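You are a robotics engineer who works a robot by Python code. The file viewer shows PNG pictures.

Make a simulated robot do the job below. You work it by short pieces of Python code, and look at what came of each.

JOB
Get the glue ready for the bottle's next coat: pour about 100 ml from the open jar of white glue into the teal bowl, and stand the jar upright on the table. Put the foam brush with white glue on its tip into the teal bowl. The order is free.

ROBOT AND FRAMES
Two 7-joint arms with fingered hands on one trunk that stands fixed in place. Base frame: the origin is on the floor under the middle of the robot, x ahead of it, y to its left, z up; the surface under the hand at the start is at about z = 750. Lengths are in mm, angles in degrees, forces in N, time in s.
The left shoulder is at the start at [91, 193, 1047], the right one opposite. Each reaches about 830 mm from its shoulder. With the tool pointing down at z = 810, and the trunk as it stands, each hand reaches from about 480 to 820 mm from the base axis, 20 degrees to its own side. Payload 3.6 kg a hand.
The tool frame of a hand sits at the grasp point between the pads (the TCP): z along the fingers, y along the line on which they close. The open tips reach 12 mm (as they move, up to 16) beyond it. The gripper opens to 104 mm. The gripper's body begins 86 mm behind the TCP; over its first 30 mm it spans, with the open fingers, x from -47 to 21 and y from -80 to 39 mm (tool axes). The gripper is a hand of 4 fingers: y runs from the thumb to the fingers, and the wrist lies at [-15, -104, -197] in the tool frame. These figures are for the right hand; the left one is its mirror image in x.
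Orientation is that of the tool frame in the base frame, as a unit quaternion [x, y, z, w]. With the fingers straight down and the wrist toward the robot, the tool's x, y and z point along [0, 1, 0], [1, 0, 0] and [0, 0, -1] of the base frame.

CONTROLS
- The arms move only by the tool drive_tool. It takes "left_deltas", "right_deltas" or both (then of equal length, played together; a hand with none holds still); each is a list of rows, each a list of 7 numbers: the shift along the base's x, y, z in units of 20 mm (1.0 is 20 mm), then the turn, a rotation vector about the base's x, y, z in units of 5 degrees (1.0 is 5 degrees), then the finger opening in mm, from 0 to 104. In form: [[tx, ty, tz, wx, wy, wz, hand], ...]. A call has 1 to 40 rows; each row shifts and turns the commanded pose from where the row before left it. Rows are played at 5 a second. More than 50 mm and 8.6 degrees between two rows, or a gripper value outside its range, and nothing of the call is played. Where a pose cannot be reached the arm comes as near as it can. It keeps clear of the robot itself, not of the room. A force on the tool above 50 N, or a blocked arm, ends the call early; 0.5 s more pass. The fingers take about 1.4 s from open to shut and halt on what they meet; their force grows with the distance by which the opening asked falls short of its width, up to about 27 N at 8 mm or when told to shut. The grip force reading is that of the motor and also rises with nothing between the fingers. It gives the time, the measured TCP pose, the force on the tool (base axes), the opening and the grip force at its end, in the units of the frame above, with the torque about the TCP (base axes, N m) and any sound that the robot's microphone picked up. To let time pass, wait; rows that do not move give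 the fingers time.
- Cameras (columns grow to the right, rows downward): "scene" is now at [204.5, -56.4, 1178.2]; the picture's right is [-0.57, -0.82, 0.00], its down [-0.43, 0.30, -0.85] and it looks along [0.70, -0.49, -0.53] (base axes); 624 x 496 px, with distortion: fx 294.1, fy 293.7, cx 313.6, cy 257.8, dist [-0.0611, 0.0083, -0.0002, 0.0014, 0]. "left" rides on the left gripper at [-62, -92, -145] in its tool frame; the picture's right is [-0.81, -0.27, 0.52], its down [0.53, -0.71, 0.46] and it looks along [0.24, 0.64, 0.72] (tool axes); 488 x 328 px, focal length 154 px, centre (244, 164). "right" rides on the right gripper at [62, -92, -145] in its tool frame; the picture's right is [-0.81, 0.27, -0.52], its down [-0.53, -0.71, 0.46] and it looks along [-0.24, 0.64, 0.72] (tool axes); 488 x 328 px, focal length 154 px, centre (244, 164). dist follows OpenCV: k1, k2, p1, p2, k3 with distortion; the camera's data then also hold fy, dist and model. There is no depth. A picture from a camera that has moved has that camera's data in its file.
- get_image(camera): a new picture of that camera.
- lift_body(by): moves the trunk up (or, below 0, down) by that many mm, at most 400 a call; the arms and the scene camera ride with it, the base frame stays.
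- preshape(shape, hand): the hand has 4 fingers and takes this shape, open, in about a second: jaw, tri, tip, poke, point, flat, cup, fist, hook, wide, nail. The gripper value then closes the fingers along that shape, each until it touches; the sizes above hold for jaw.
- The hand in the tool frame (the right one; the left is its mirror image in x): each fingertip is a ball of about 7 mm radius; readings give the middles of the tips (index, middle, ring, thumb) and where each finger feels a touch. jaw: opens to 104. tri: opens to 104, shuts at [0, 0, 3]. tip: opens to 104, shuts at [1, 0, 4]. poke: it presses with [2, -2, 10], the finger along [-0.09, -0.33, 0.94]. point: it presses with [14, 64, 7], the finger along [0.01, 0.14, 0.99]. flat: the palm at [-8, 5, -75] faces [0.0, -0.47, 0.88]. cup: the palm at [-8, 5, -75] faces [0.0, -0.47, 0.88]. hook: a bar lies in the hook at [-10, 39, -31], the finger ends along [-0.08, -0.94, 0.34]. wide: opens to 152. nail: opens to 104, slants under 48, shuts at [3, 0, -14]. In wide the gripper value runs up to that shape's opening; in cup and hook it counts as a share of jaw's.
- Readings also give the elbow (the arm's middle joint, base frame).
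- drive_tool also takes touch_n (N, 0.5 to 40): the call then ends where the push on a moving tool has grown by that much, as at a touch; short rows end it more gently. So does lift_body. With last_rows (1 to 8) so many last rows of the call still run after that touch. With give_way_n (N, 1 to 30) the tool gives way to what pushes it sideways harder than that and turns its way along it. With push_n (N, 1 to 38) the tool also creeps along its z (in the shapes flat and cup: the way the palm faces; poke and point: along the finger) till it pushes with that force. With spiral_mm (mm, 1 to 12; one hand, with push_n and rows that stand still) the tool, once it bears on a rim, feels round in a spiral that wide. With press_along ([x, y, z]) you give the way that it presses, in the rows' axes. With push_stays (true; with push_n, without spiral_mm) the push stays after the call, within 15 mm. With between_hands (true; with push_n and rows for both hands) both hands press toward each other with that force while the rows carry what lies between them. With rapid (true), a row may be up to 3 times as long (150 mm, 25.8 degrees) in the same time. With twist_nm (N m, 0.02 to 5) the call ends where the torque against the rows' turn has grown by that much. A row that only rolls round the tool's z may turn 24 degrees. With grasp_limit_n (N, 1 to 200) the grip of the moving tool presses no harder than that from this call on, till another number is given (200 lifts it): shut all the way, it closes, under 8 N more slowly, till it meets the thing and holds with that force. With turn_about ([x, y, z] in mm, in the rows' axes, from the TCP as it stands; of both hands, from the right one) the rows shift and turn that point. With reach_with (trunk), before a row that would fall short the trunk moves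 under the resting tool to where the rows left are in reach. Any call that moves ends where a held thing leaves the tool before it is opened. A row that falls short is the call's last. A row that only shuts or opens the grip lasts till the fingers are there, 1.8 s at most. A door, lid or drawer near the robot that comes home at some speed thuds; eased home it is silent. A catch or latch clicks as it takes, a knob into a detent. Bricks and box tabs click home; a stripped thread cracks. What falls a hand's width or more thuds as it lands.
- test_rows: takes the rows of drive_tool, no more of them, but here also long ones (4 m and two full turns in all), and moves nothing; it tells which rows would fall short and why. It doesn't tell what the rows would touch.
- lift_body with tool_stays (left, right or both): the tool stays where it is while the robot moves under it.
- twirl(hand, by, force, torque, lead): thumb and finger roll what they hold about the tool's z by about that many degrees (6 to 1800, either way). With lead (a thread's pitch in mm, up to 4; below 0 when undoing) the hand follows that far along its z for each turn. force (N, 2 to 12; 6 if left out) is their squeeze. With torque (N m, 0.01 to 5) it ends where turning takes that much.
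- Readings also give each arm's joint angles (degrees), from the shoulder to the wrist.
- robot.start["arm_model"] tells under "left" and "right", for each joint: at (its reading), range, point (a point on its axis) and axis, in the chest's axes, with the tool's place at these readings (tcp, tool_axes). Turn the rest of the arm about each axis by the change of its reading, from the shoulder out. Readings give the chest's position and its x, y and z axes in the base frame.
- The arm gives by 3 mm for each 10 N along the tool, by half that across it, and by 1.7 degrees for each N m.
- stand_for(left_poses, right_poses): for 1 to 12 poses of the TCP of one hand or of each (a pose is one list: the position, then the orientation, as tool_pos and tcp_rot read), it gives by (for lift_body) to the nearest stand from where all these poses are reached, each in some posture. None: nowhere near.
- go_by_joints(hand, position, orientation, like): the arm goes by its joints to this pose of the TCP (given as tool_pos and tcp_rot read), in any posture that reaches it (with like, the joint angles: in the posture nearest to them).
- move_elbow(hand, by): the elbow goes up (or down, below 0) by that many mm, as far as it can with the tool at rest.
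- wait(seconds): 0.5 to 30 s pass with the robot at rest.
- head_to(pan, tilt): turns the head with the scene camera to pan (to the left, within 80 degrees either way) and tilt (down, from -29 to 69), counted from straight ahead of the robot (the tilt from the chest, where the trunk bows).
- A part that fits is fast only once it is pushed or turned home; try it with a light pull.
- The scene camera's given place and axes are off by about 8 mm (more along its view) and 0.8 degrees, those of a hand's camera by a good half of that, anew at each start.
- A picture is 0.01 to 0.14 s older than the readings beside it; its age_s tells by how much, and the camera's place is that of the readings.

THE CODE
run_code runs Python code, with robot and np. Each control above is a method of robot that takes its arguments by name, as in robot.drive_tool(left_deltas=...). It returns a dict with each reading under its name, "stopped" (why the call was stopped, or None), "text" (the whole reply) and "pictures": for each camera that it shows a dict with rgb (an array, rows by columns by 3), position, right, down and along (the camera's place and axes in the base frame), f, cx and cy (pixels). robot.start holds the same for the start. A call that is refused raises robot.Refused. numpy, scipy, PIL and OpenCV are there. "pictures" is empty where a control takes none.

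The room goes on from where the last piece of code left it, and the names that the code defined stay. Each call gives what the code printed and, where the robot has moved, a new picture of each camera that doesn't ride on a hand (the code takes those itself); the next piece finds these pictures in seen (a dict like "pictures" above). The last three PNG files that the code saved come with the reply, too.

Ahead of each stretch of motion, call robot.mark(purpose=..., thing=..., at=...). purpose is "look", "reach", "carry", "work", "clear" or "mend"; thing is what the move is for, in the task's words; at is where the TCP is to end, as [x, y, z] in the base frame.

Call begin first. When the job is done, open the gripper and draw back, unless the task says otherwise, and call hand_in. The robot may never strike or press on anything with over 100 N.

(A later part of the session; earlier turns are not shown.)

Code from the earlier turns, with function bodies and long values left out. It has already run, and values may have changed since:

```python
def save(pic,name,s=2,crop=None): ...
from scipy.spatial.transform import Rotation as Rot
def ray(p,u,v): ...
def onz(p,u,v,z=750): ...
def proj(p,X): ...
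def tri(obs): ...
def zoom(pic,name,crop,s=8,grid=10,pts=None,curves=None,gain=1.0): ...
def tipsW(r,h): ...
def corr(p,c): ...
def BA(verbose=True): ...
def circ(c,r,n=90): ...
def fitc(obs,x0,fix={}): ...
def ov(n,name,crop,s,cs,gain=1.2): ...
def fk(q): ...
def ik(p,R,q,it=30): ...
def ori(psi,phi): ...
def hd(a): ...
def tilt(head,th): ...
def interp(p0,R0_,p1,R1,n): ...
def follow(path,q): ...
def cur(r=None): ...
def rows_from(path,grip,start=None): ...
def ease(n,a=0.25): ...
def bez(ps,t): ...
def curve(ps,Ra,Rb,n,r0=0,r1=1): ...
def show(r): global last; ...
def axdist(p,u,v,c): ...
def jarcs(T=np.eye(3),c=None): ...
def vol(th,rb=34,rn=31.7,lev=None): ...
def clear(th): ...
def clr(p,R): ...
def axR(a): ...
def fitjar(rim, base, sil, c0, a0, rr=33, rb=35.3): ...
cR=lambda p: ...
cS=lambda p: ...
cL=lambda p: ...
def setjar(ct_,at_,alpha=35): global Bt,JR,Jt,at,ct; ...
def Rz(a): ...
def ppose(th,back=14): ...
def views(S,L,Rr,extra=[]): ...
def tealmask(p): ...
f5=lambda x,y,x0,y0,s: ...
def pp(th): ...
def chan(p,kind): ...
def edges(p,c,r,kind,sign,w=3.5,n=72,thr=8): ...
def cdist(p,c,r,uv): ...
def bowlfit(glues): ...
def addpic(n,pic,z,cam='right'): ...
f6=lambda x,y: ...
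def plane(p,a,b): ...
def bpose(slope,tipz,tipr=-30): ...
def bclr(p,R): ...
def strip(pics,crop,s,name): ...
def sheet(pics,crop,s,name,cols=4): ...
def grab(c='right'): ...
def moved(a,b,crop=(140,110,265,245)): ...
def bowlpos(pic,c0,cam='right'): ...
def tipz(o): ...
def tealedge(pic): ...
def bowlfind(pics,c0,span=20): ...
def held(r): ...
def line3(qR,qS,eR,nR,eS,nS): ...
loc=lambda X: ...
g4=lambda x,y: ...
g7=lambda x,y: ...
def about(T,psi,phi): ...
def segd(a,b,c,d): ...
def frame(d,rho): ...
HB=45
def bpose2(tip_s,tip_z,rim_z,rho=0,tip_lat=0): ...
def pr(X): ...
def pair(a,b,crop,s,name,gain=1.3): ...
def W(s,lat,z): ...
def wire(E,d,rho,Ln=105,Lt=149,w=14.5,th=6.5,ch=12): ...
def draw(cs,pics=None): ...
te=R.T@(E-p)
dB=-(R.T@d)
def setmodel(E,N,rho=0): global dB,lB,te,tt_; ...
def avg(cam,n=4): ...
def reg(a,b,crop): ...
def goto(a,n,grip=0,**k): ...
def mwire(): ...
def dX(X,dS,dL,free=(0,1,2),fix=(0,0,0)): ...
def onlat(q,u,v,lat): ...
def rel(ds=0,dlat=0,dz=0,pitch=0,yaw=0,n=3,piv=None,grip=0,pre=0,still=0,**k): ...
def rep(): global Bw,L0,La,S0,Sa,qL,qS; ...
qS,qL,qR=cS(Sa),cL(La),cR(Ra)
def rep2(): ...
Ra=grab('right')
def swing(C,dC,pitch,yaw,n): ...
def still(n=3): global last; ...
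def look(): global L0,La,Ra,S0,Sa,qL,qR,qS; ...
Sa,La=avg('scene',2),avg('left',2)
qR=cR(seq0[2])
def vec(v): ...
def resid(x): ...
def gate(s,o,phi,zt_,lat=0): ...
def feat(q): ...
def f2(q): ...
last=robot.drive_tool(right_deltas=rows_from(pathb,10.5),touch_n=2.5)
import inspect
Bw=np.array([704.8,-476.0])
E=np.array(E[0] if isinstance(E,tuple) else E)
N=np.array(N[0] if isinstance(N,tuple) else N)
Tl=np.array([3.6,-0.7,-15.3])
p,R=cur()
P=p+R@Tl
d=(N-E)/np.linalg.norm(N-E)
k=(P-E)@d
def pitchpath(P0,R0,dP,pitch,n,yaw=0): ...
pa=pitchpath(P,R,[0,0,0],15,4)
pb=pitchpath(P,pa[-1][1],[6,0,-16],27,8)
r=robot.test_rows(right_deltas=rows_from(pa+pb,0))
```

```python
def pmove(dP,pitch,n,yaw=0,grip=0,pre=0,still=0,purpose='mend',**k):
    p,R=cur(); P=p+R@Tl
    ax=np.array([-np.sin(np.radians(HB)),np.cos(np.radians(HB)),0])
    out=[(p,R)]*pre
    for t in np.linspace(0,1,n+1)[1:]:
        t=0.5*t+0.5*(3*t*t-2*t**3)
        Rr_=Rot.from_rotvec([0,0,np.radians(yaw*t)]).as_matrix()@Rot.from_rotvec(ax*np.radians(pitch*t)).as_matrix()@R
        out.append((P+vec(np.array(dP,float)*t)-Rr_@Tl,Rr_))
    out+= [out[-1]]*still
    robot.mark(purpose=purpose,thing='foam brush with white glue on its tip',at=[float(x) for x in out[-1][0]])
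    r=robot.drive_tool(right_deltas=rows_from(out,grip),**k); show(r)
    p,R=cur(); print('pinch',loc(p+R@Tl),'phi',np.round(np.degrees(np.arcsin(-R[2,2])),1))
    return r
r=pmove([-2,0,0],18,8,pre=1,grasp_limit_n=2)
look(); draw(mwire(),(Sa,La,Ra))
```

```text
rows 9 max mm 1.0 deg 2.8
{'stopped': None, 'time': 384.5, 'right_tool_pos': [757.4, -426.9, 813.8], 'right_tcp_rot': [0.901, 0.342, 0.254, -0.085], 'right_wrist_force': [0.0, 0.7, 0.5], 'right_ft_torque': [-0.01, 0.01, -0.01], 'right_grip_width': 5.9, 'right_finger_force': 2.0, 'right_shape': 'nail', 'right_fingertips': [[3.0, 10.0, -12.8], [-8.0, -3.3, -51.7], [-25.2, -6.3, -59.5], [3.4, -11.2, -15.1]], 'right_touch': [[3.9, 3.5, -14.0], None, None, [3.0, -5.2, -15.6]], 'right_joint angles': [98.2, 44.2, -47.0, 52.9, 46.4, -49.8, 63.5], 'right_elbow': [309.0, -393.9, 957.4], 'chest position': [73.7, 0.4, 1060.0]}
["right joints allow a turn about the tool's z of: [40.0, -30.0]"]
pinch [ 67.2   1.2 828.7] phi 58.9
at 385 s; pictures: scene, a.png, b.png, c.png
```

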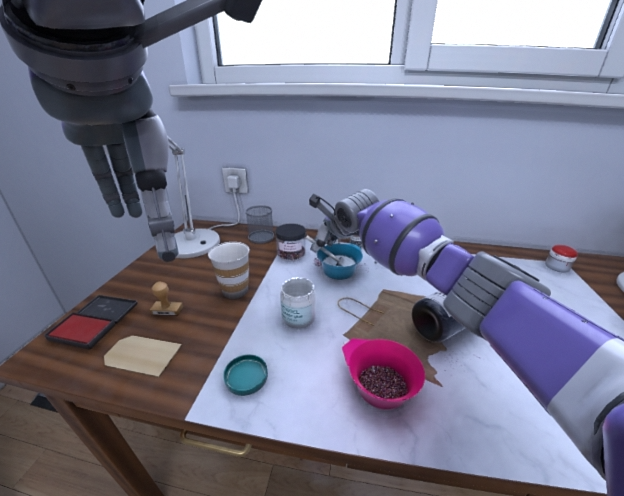

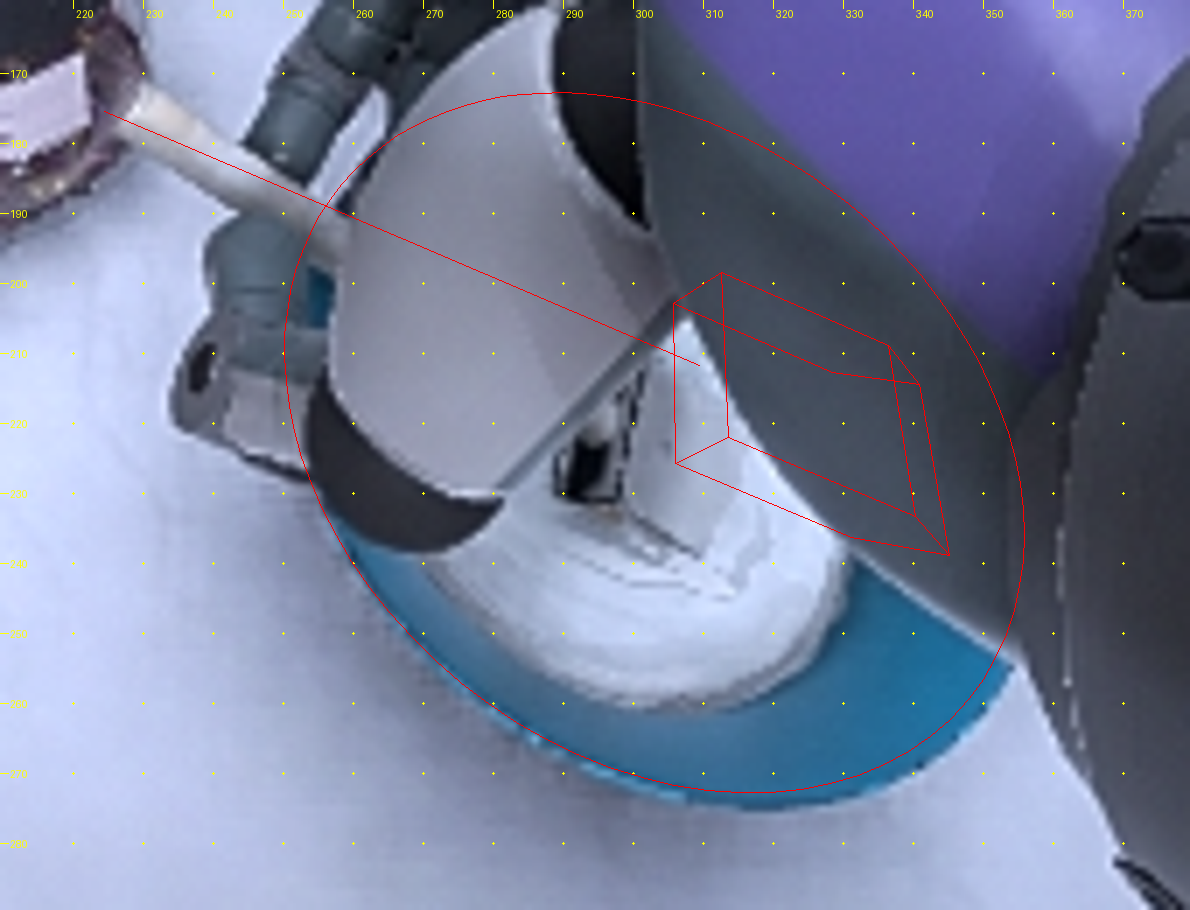

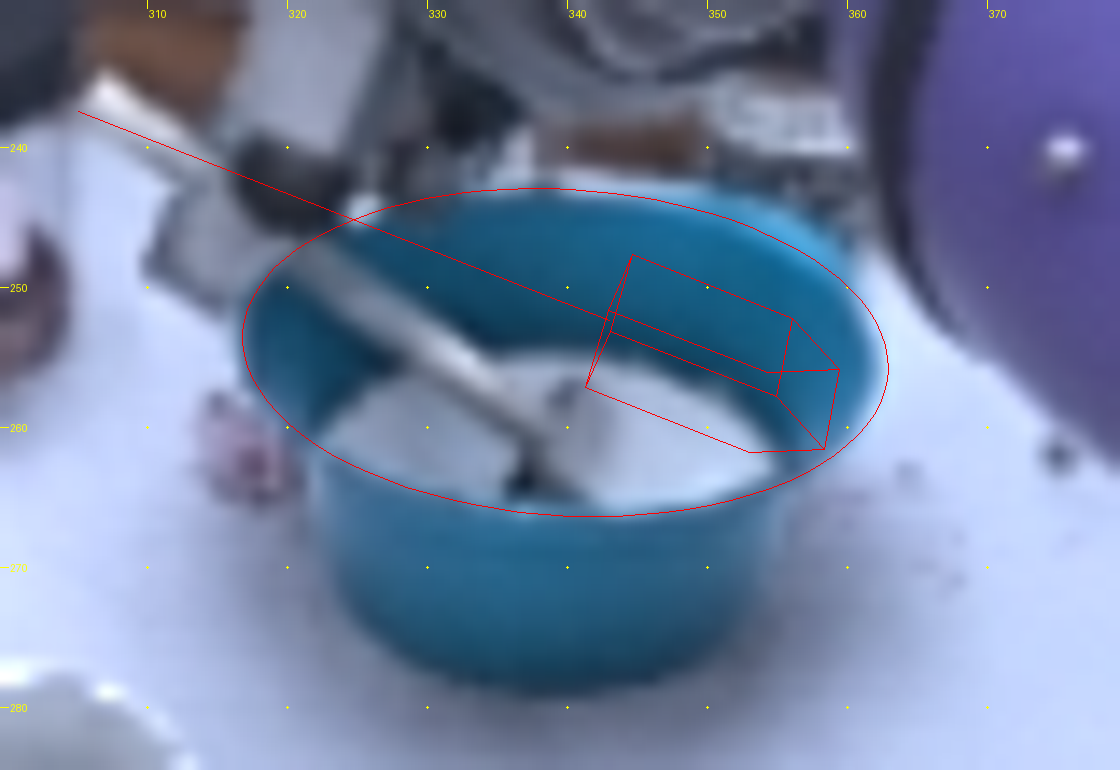

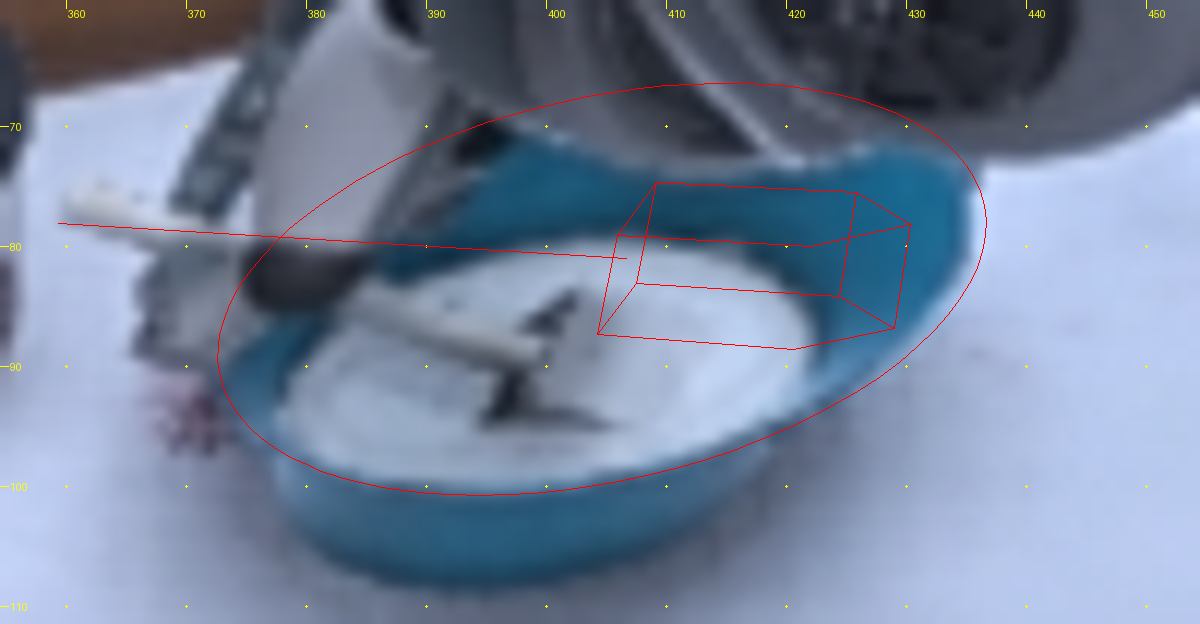

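```python
E=tri([(qR,227.5,174.8),(qS,306.3,235.6),(qL,360.3,75.8)]); N=tri([(qR,294.5,220.5),(qS,338.6,260.3),(qL,399.3,88.9)])
print(E,N); E=E[0];N=N[0]
print(loc(E),loc(N),np.linalg.norm(E-N), np.degrees(np.arcsin((E-N)[2]/np.linalg.norm(E-N))))
setmodel(E,N,8)
r=pmove([16,0,-10],25,12,pre=2,grasp_limit_n=7)
look(); draw(mwire(),(Sa,La,Ra))
```

```text
(array([ 768.05039392, -413.97532463,  845.94711754]), [array([-1. , -1.1]), array([-0. , -0.2]), array([0.5, 0.4])]) (array([ 703.83788463, -471.97443569,  784.91118374]), [array([ 0.3, -0.6]), array([-0.1, -0.3]), array([-0.1,  0.6])])
[ 88.6   0.9 845.9] [  2.2  -3.5 784.9] 105.88922724684856 35.19865002722361
rows 14 max mm 1.5 deg 2.6
{'stopped': None, 'time': 387.8, 'right_tool_pos': [764.9, -421.3, 802.6], 'right_tcp_rot': [0.931, 0.36, 0.059, 0.004], 'right_wrist_force': [0.8, -0.2, 0.1], 'right_ft_torque': [-0.04, -0.02, -0.01], 'right_grip_width': 5.2, 'right_finger_force': 6.7, 'right_shape': 'nail', 'right_fingertips': [[3.8, 9.4, -14.3], [-8.7, -3.1, -57.6], [-24.5, -3.9, -66.4], [3.6, -9.2, -15.1]], 'right_touch': [[4.0, 3.9, -14.5], None, None, [3.3, -4.5, -15.9]], 'right_joint angles': [112.2, 27.7, -57.1, 27.7, 34.7, -60.0, 52.8], 'right_elbow': [372.5, -316.5, 997.4], 'chest position': [73.6, 0.2, 1060.0]}
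["right joints allow a turn about the tool's z of: [0.0, -40.0]"]
pinch [ 83.2   2.4 818.1] phi 83.2
at 388 s; pictures: scene, a.png, b.png, c.png
```

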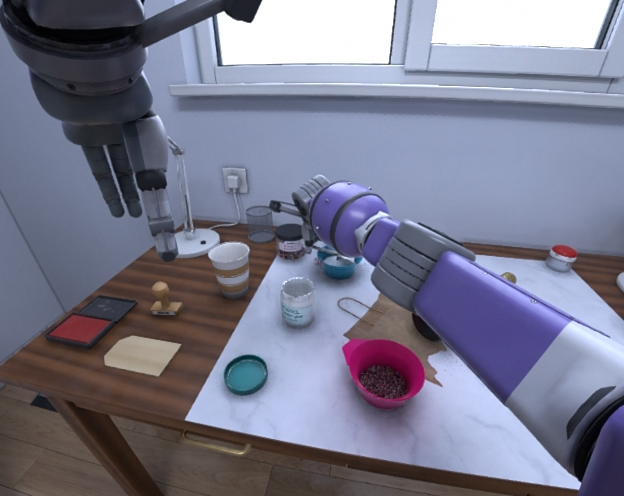

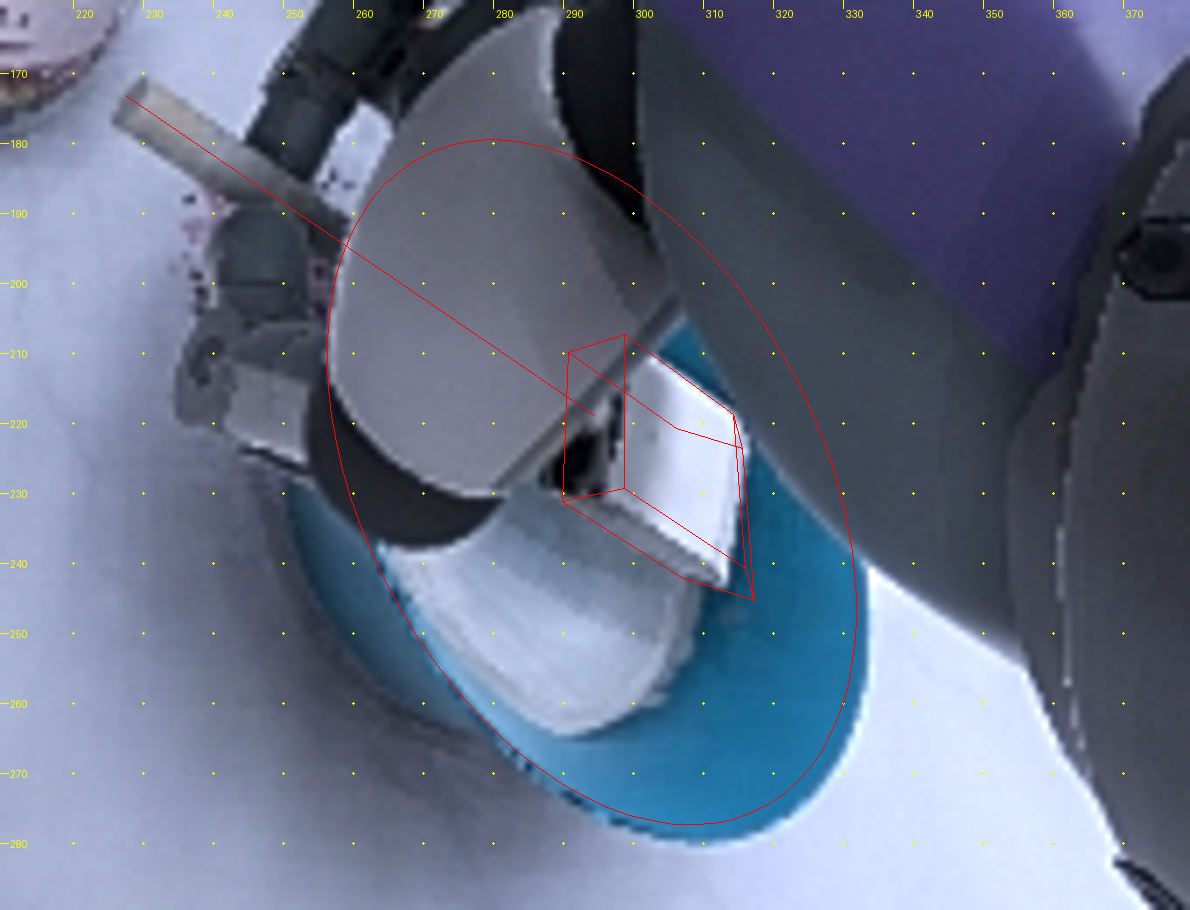

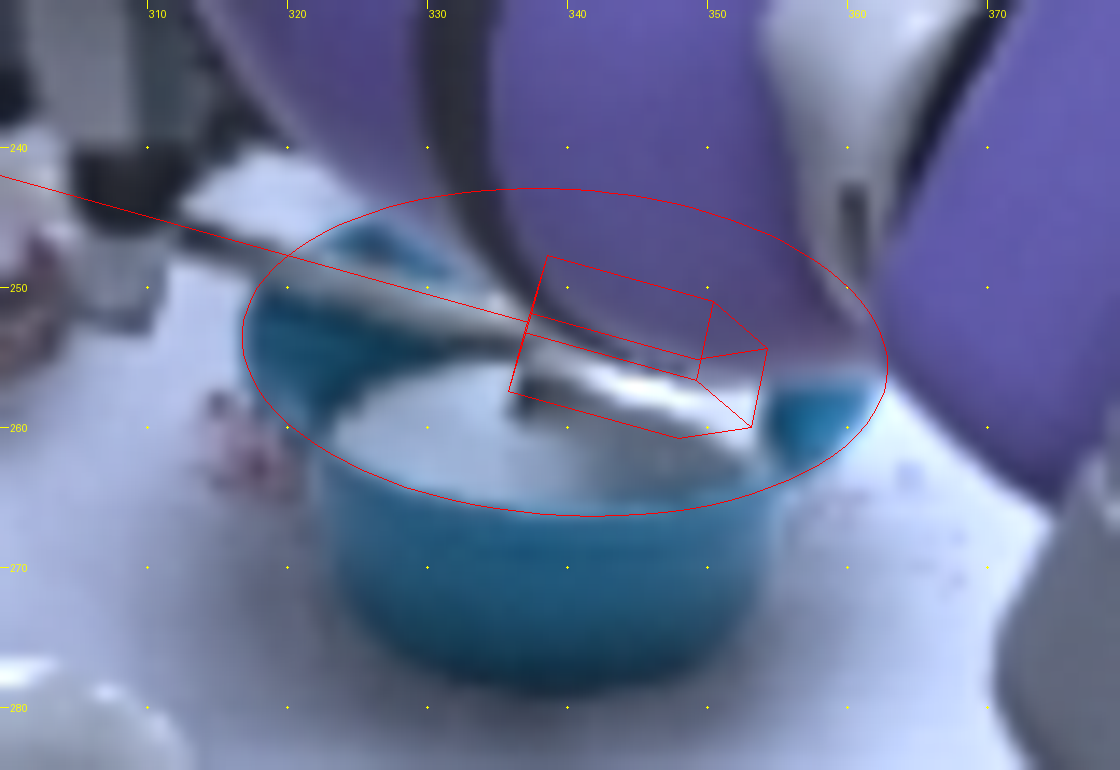

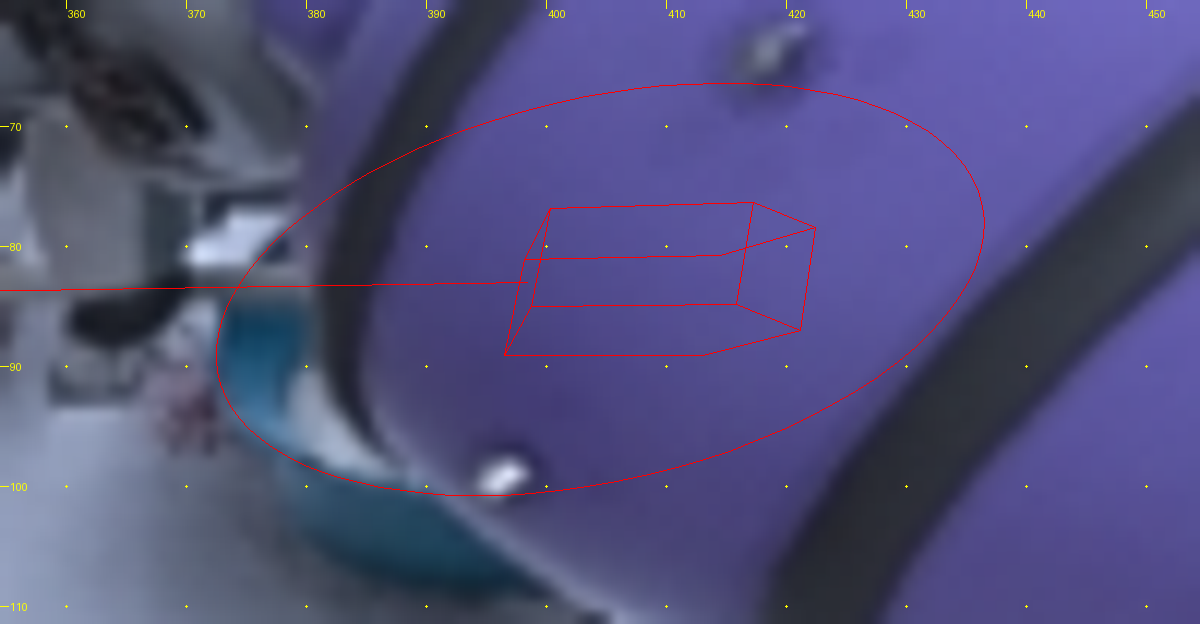

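```python
zoom(Ra,'a.png',(270,195,340,285),12,grid=5)
zoom(Sa,'b.png',(290,232,370,282),14,grid=5,gain=1.2)
zoom(La,'c.png',(335,60,405,112),14,grid=5,gain=1.3)
```

```text
at 388 s; pictures: a.png, b.png, c.png
```

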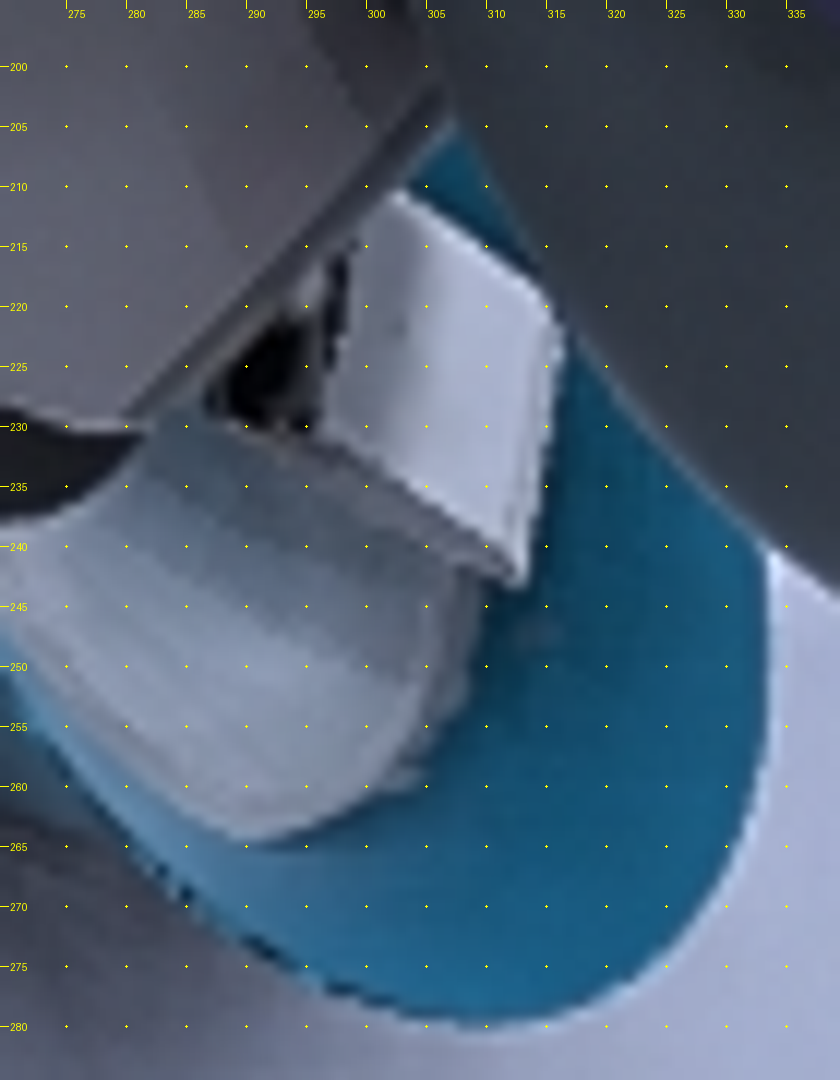

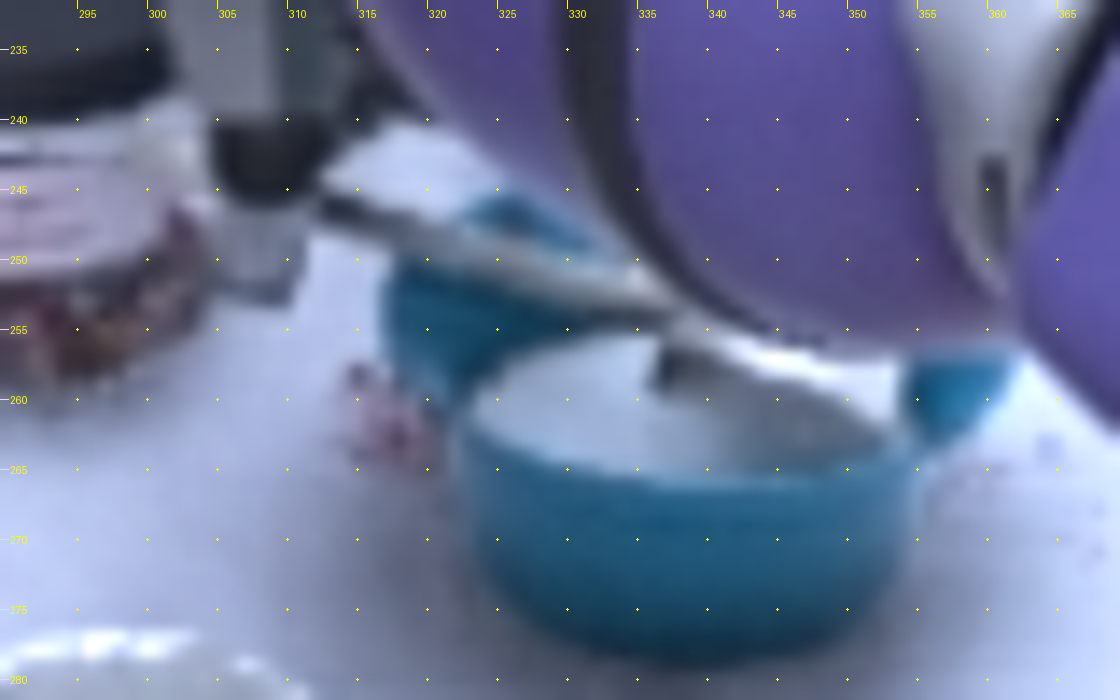

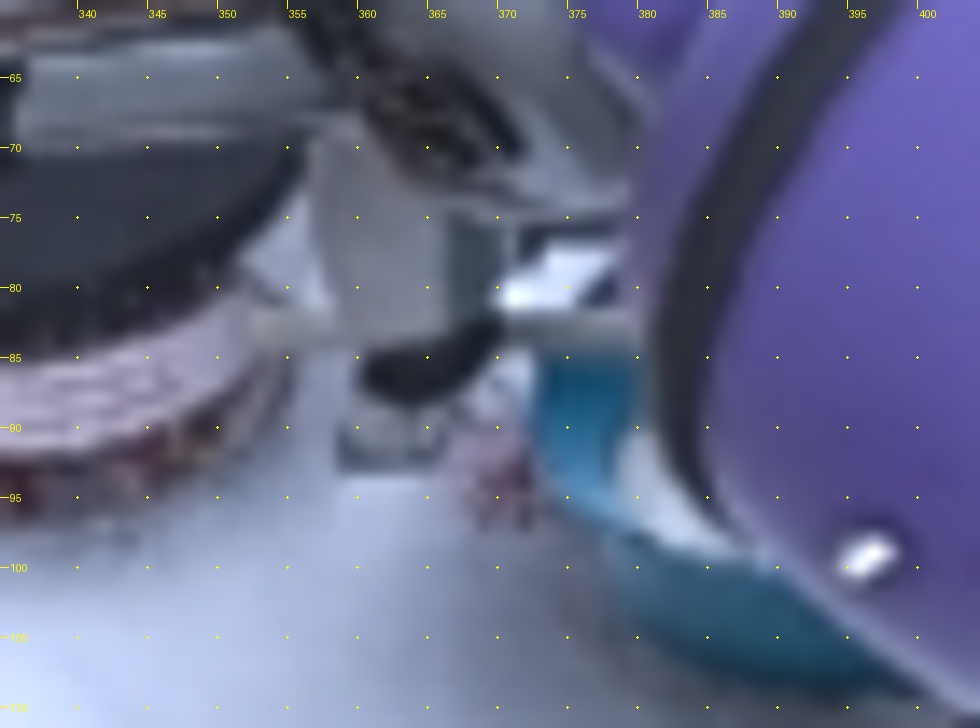

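```python
print('end',[ (loc(x[0]),x[1]) for x in [tri([(qR,227.8,174.2),(qS,298.5,241.5),(qL,351.8,82.8)])]])
print('neck',[ (loc(x[0]),x[1]) for x in [tri([(qR,293.5,219.5),(qS,337.5,254)])]])
print('near tip',[ (loc(x[0]),x[1]) for x in [tri([(qR,313,243),(qS,353.5,263.5)])]])
print('near back bottom',[ (loc(x[0]),x[1]) for x in [tri([(qR,286.5,229),(qS,336,259.5)])]])
print('bowl R',bowlpos(Ra,Bw,'right'),'S',bowlpos(Sa,Bw,'scene'))
from scipy.optimize import least_squares
def bm(x):
    E=W(*x[:3]); a,b,ro=np.radians(x[3:6])
    d=vec([-np.cos(a)*np.cos(b),np.cos(a)*np.sin(b),-np.sin(a)])
    l=np.cross(d,[0,0,1.]); l/=np.linalg.norm(l)
    if l@vec([0,1,0])<0:l=-l
    u=np.cross(d,l); u=u if u[2]>0 else -u
    l2=l*np.cos(ro)+u*np.sin(ro); u2=u*np.cos(ro)-l*np.sin(ro)
    return E,d,l2,u2
def lined(q,E,d,uv):
    a,b=proj(q,np.array([E,E+105*d])); t=(b-a)/np.linalg.norm(b-a); v=np.array(uv)-a
    return t[0]*v[1]-t[1]*v[0]
def res(x):
    E,d,l,u=bm(x); L=x[6]; w=14.5; th=6.5; o=[]
    f=lambda q,X,uv:list(proj(q,X)[0]-np.array(uv))
    o+=f(qR,E,(227.8,174.2))+f(qS,E,(298.5,241.5))+f(qL,E,(351.8,82.8))
    o+=f(qR,E+L*d-w*l,(313,243))+f(qR,E+L*d+w*l,(316.5,223))+f(qS,E+L*d-w*l,(353.5,263.5))
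    o+=f(qR,E+105*d-w*l+th*u,(296.3,230.5))+f(qR,E+105*d-w*l-th*u,(286.5,229))+f(qS,E+105*d-w*l-th*u,(336,259.5))
    o+=[2*lined(qS,E,d,(313,246.3)),2*lined(qS,E,d,(330,252)),lined(qL,E,d,(378,83))]
    return o
s=least_squares(res,[110,2,824,12,0,0,149]); print(np.round(s.x,1),np.round(s.fun,1))
E,d,l,u=bm(s.x); print('tip',loc(E+s.x[6]*d),loc(E+s.x[6]*d-14.5*l),loc(E+s.x[6]*d+14.5*l))
t=(loc(E)[0]-59.5)/-(d@vec([1,0,0])); print('at rim',loc(E+t*d))
t=(loc(E)[0]-83.2)/-(d@vec([1,0,0])); print('at pinch',loc(E+t*d))
```

```text
end [(array([109.3,   0.2, 827.4]), [array([ 0.6, -0.8]), array([-0.1, -0.3]), array([0. , 0.6])])]
neck [(array([  5.4,  -1.5, 802. ]), [array([-0.4,  0.2]), array([ 0.1, -0.2])])]
near tip [(array([-38.5, -13.7, 786.9]), [array([-1.2,  0.6]), array([ 0.4, -0.6])])]
near back bottom [(array([  7.6, -11.8, 791.2]), [array([-0.4,  0.2]), array([ 0.1, -0.2])])]
bowl R (array([ 701.9, -476.6]), 25) S (array([ 703.6, -473.5]), 33)
[108.5   1.  824.9  12.3  -0.6  14.5 151.2] [ 0.6  0.2  0.3  0.5  0.4  1.1  0.   1.  -0.6 -0.2  0.4 -1.1 -1.5 -0.2
  0.   0.3 -0.1 -0.6  0.3  1.6 -0.7]
tip [-39.3  -0.6 792.6] [-38.3 -14.6 789. ] [-40.2  13.5 796.1]
at rim [ 59.5   0.5 814.1]
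at pinch [ 83.2   0.7 819.3]
at 388 s; pictures: none, as the robot has not moved
```

```python
setmodel(E,E+105*d,14.5)
p,R=cur(); P=p+R@Tl
ax=np.array([-np.sin(np.radians(HB)),np.cos(np.radians(HB)),0])
def pose(dP,pitch,roll,yaw=0):
    sgn=1 if (np.cross(d,l)@[0,0,1])<0 else -1   # +roll lowers the far side
    Q=Rot.from_rotvec([0,0,np.radians(yaw)]).as_matrix()@Rot.from_rotvec(ax*np.radians(pitch)).as_matrix()@Rot.from_rotvec(d*sgn*np.radians(roll)).as_matrix()
    return (P+vec(dP)-Q@R@Tl,Q@R),Q
for pitch,roll in ((0,0),(4,0),(0,7),(0,14),(4,14),(-5,14),(-5,7),(4,7)):
    (pp,RR),Q=pose([-7,0,-2],pitch,roll)
    r=robot.test_rows(right_deltas=rows_from([(pp,RR)],0))
    print(pitch,roll,'l.z',np.round((Q@l)[2],2),r['text'].split('right fingertips')[0].strip())
print([ (j['range']) for j in robot.start['arm_model']['right']['joints']] if 'joints' in robot.start['arm_model']['right'] else robot.start['arm_model']['right'])
```

```text
rows 1 max mm 7.3 deg 0.0
0 0 l.z 0.24 every row is in reach
rows 1 max mm 8.3 deg 4.0
4 0 l.z 0.25 every row is in reach
rows 1 max mm 7.5 deg 7.0
0 7 l.z 0.13 right hand would fall short: row 1 (row 1: the arm is stretched; short by 3.0 mm and 4.0 degrees; the last pose is in reach with the trunk moved by -50.0 mm; with reach_with the robot looks for a place from which the rows are in reach)
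rows 1 max mm 8.1 deg 14.0
0 14 l.z 0.01 right hand would fall short: row 1 (row 1: the arm is stretched; short by 4.0 mm and 11.0 degrees; the last pose is in reach with the trunk moved by -150.0 mm; with reach_with the robot looks for a place from which the rows are in reach)
rows 1 max mm 9.0 deg 14.5
4 14 l.z 0.01 right hand would fall short: row 1 (row 1: the arm is stretched; short by 6.0 mm and 12.0 degrees; no clear posture reaches the last pose from here; it does with the tool turned by [-1.0, -30.0, -5.0] degrees about the base axes; with reach_with the robot looks for a place from which the rows are in reach)
rows 1 max mm 7.0 deg 14.9
-5 14 l.z 0.01 right hand would fall short: row 1 (row 1: the arm is stretched; short by 4.0 mm and 10.0 degrees; the last pose is in reach with the trunk moved by -100.0 mm; with reach_with the robot looks for a place from which the rows are in reach)
rows 1 max mm 6.3 deg 8.6
-5 7 l.z 0.12 every row is in reach
rows 1 max mm 8.5 deg 8.0
4 7 l.z 0.13 right hand would fall short: row 1 (row 1: the arm is stretched; short by 5.0 mm and 5.0 degrees; the last pose is in reach with the trunk moved by -100.0 mm; with reach_with the robot looks for a place from which the rows are in reach)
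{'at': [77.87, 129.17, -24.09, 117.62, 121.38, -60.32, 8.6], 'range': [[-66.0, 170.0], [-23.0, 147.0], [-147.0, 147.0], [2.0, 144.0], [-164.0, 164.0], [-115.0, 115.0], [-172.0, 172.0]], 'point': [[20.0, -124.6, 0.0], [20.0, -192.6, 0.0], [-37.8, -265.2, 12.4], [-158.1, -442.0, 65.5], [-99.9, -453.4, 141.9], [43.1, -427.8, 273.2], [95.5, -427.7, 256.6]], 'axis': [[0.0, -1.0, 0.0], [-0.2101, 0.0, -0.9777], [-0.6176, -0.7752, 0.1327], [-0.6062, 0.5767, 0.5477], [0.7304, 0.131, 0.6704], [0.0468, -0.9887, 0.1422], [0.9537, 0.0019, -0.3008]], 'slides': [False, False, False, False, False, False, False], 'tcp': [242.6, -412.4, 173.2], 'tool_axes': [[-0.0019, 1.0, 0.0005], [0.8142, 0.0013, 0.5806], [0.5806, 0.0015, -0.8142]]}
at 388 s; pictures: scene
```

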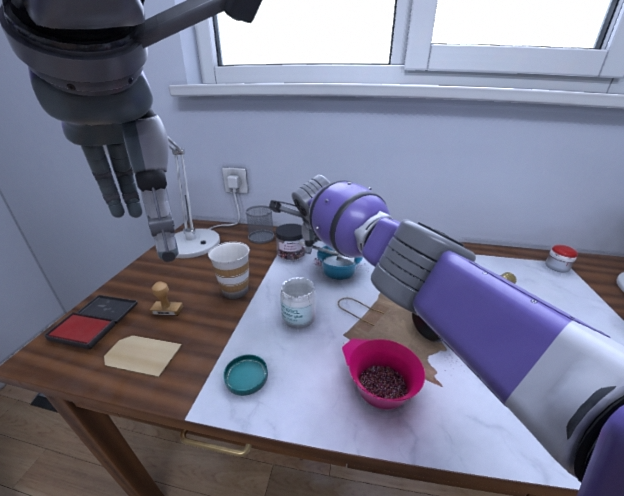

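```python
for uv in ((349,243),(353,243),(356,244.5),(359.5,247.5)):
    X=onz(qS,*uv,802); v=X[:2]-Bw; print(uv,np.round(np.degrees(np.arctan2(v[1],v[0]))),np.round(np.linalg.norm(v),1))
def pose2(dP,pitch,roll,yaw):
    (pp,RR),Q=pose(dP,pitch,roll)
    Y=Rot.from_rotvec([0,0,np.radians(yaw)]).as_matrix(); C=np.array([*Bw,0])
    return (C+Y@(pp-C),Y@RR)
for pitch,roll,yaw in ((0,14,10),(0,14,15),(0,14,20),(0,14,25),(-5,14,10),(-5,14,15),(-8,14,10),(-8,12,5),(-10,14,0),(-10,10,0),(-5,10,10),(0,10,15),(2,14,30),(2,14,60)):
    r=robot.test_rows(right_deltas=rows_from([pose2([-7,0,-4],pitch,roll,yaw)],0))
    print(pitch,roll,yaw,r['text'].split('right fingertips')[0].strip()[:110])
```

```text
(349, 243) -62.0 66.0
(353, 243) -70.0 71.9
(356, 244.5) -79.0 69.9
(359.5, 247.5) -94.0 65.2
rows 1 max mm 18.8 deg 18.8
0 14 10 right hand would fall short: row 1 (row 1: the arm is stretched; short by 10.0 mm and 11.0 degrees; the last p
rows 1 max mm 25.0 deg 22.6
0 14 15 right hand would fall short: row 1 (row 1: the arm is stretched; short by 11.0 mm and 11.0 degrees; the last p
rows 1 max mm 31.4 deg 26.7
0 14 20 right hand would fall short: row 1 (row 1: the arm is stretched; short by 6.0 mm and 7.0 degrees; the last pos
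rows 1 max mm 37.8 deg 31.1
0 14 25 right hand would fall short: row 1 (row 1: the arm is stretched; short by 5.0 mm and 5.0 degrees; the last pos
rows 1 max mm 18.5 deg 19.8
-5 14 10 right hand would fall short: row 1 (row 1: the arm is stretched; short by 8.0 mm and 10.0 degrees; the last po
rows 1 max mm 24.9 deg 23.5
-5 14 15 right hand would fall short: row 1 (row 1: the arm is stretched; short by 6.0 mm and 8.0 degrees; the last pos
rows 1 max mm 18.3 deg 21.0
-8 14 10 right hand would fall short: row 1 (row 1: the arm is stretched; short by 4.0 mm and 8.0 degrees; the last pos
rows 1 max mm 11.7 deg 16.4
-8 12 5 right hand would fall short: row 1 (row 1: the arm is stretched; short by 2.0 mm and 6.0 degrees; the last pos
rows 1 max mm 6.9 deg 17.3
-10 14 0 right hand would fall short: row 1 (row 1: the arm is stretched; short by 3.0 mm and 11.0 degrees; the last po
rows 1 max mm 6.5 deg 14.2
-10 10 0 right hand would fall short: row 1 (row 1: the arm is stretched; short by 1.0 mm and 3.0 degrees; the last pos
rows 1 max mm 17.5 deg 16.6
-5 10 10 every row is in reach
rows 1 max mm 24.0 deg 19.7
0 10 15 every row is in reach
rows 1 max mm 44.2 deg 35.5
2 14 30 every row is in reach
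rows 1 max mm 80.8 deg 64.1
2 14 60 every row is in reach
at 388 s; pictures: scene
```

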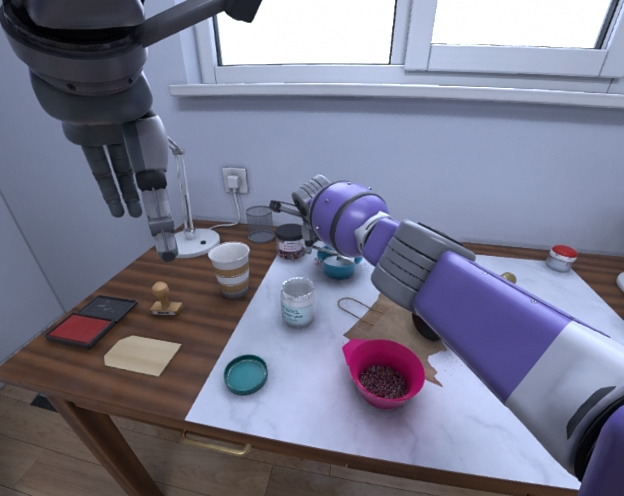

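```python
def path2(dP,pitch,roll,yaw,n):
    out=[]
    for t in np.linspace(0,1,n+1)[1:]:
        t=0.5*t+0.5*(3*t*t-2*t**3)
        out.append(pose2(np.array(dP,float)*t,pitch*t,roll*t,yaw*t))
    return out
for pitch,roll,yaw in ((4,10,15),(4,10,18),(4,11,20),(4,9,15),(4,8,15),(4,12,20),(2,10,15),(2,11,18)):
    r=robot.test_rows(right_deltas=rows_from(path2([-6,0,-5],pitch,roll,yaw,8),0))
    print(pitch,roll,yaw,r['text'].split('right fingertips')[0].strip()[:130])
```

```text
rows 8 max mm 3.8 deg 3.1
4 10 15 every row is in reach
rows 8 max mm 4.4 deg 3.5
4 10 18 every row is in reach
rows 8 max mm 4.8 deg 3.8
4 11 20 every row is in reach
rows 8 max mm 3.7 deg 3.0
4 9 15 every row is in reach
rows 8 max mm 3.7 deg 2.9
4 8 15 every row is in reach
rows 8 max mm 4.8 deg 3.9
4 12 20 every row is in reach
rows 8 max mm 3.8 deg 3.0
2 10 15 every row is in reach
rows 8 max mm 4.4 deg 3.5
2 11 18 every row is in reach
at 388 s; pictures: scene
```

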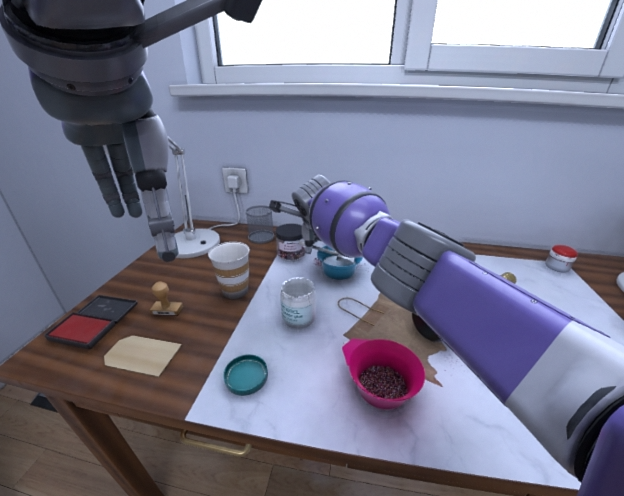

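```python
pth=path2([-4.5,0,-4.5],4,11,18,9)
robot.mark(purpose='mend',thing='foam brush with white glue on its tip',at=[float(x) for x in pth[-1][0]])
r=robot.drive_tool(right_deltas=rows_from(pth,0)); show(r)
print('target',np.round(pth[-1][0],1), np.round(np.degrees(Rot.from_matrix(cur()[1]@pth[-1][1].T).as_rotvec()),1))
HB=63
p,R=cur(); print('pinch',loc(p+R@Tl))
look(); draw(mwire(),(Sa,La,Ra))
```

```text
rows 9 max mm 3.9 deg 3.2
{'stopped': None, 'time': 390.0, 'right_tool_pos': [740.1, -408.2, 797.7], 'right_tcp_rot': [0.862, 0.502, -0.015, -0.06], 'right_wrist_force': [-0.1, 0.5, -0.1], 'right_ft_torque': [0.01, -0.02, 0.0], 'right_grip_width': 5.2, 'right_finger_force': 7.1, 'right_shape': 'nail', 'right_fingertips': [[3.8, 9.4, -14.3], [-8.7, -3.1, -57.6], [-24.5, -3.9, -66.4], [3.6, -9.2, -15.1]], 'right_touch': [[3.5, 3.5, -15.0], None, None, [2.7, -5.3, -15.8]], 'right_joint angles': [115.7, 25.6, -53.1, 17.2, 48.0, -61.7, 20.7], 'right_elbow': [381.1, -304.5, 1017.8], 'chest position': [74.4, -0.5, 1060.9]}
["right joints allow a turn about the tool's z of: [0.0, -10.0]"]
target [ 740.  -409.1  798.3] [-0.4 -0.9 -1.4]
pinch [ 79.5   1.9 813.1]
at 390 s; pictures: scene, a.png, b.png, c.png
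```

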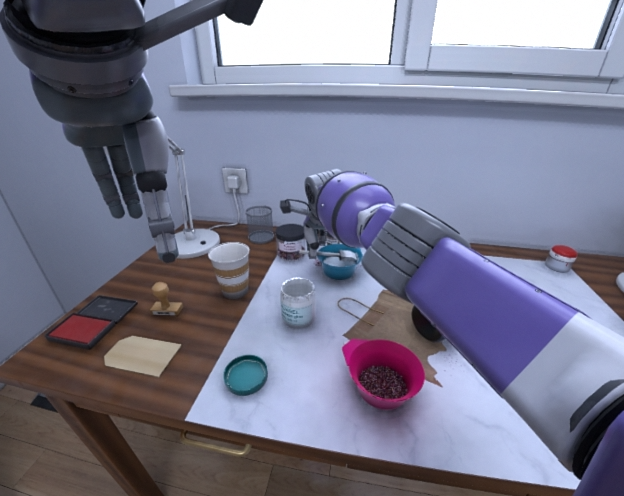

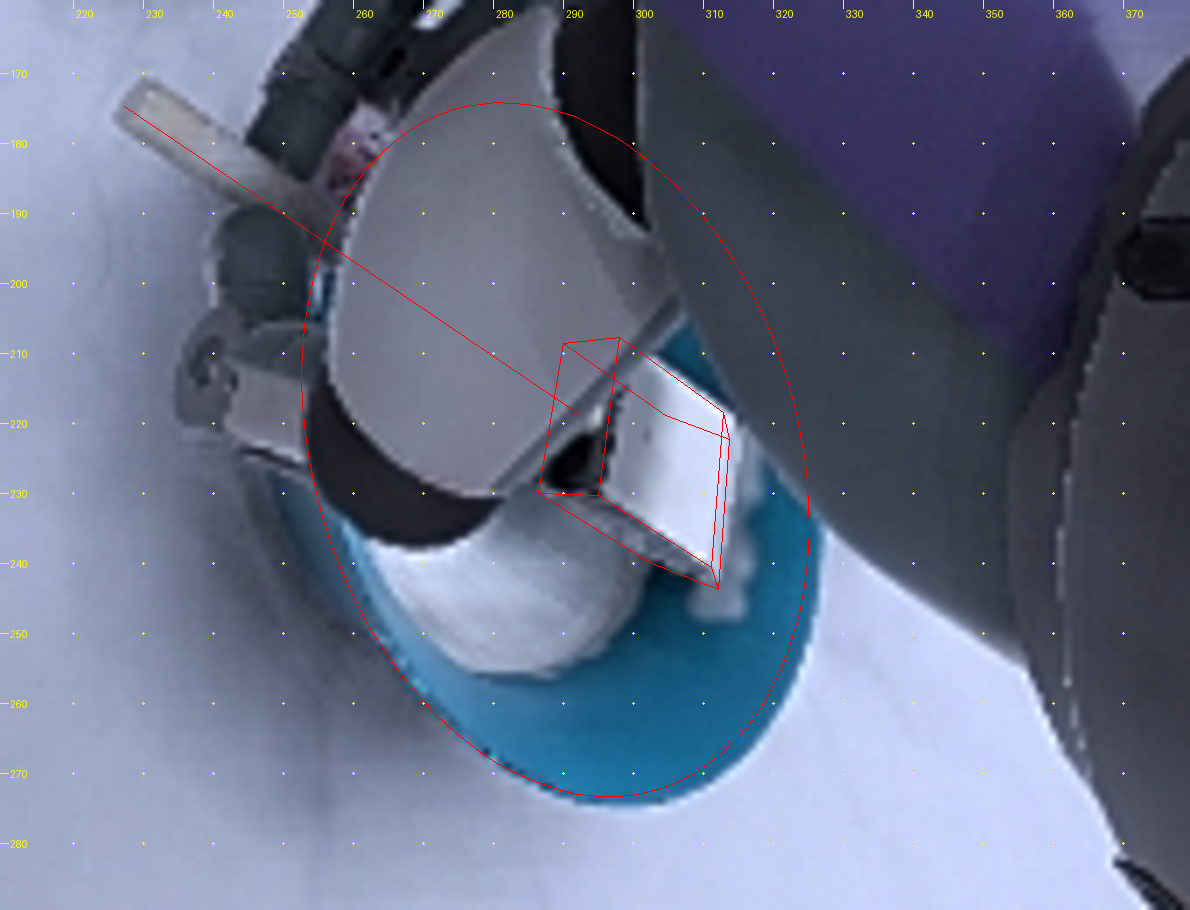

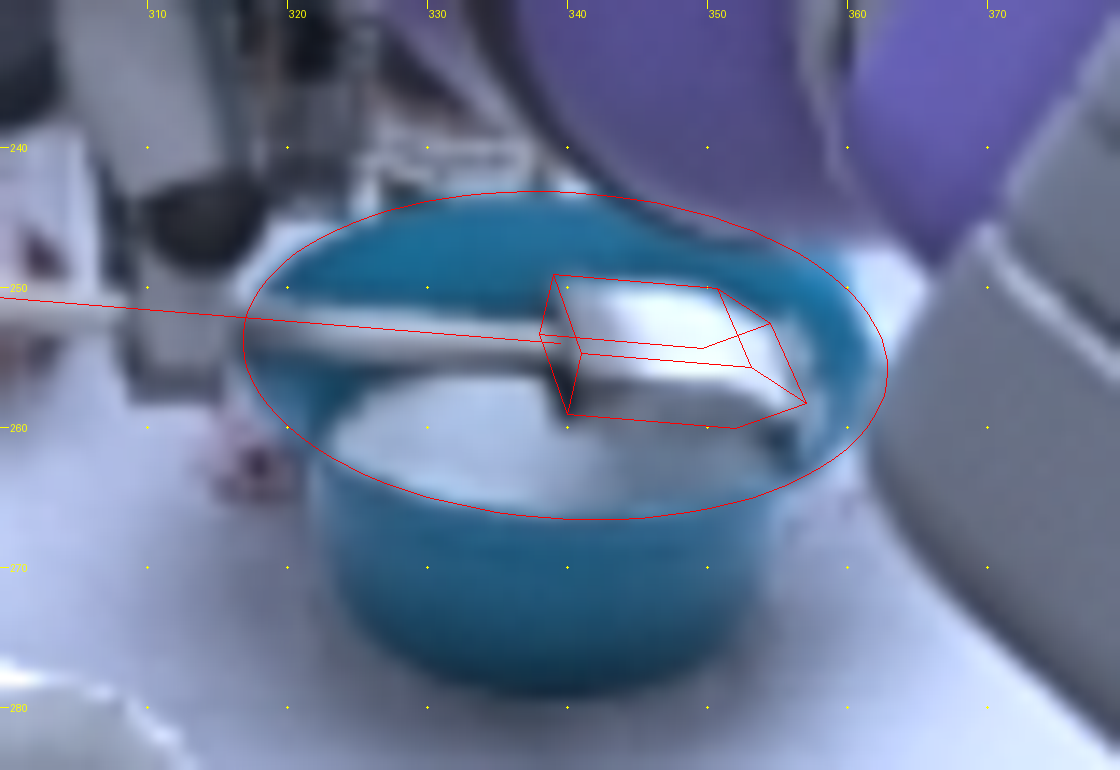

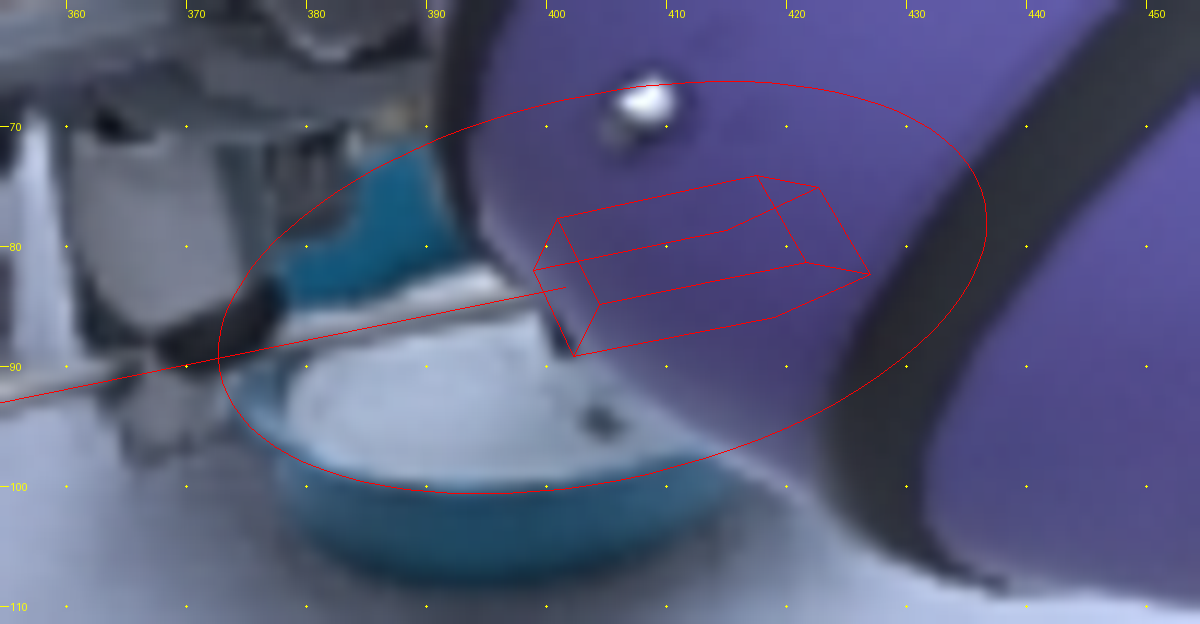

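```python
zoom(Ra,'a.png',(270,195,340,285),12,grid=5)
zoom(Sa,'b.png',(290,232,370,282),14,grid=5,gain=1.0)
zoom(La,'c.png',(340,65,410,115),14,grid=5,gain=1.3)
p,R=cur(); E=p+R@te; dd=R@dB
print(loc(E),loc(E+151.2*dd),np.degrees(np.arcsin(-dd[2])))
t=(loc(E)[0]-59.5)/-(dd@vec([1,0,0])); print('at rim',loc(E+t*dd))
```

```text
[105.1   1.3 818.3] [254.6   6.  840.4] -8.400265628084622
at rim [ 59.5  -0.2 811.6]
at 390 s; pictures: a.png, b.png, c.png
```

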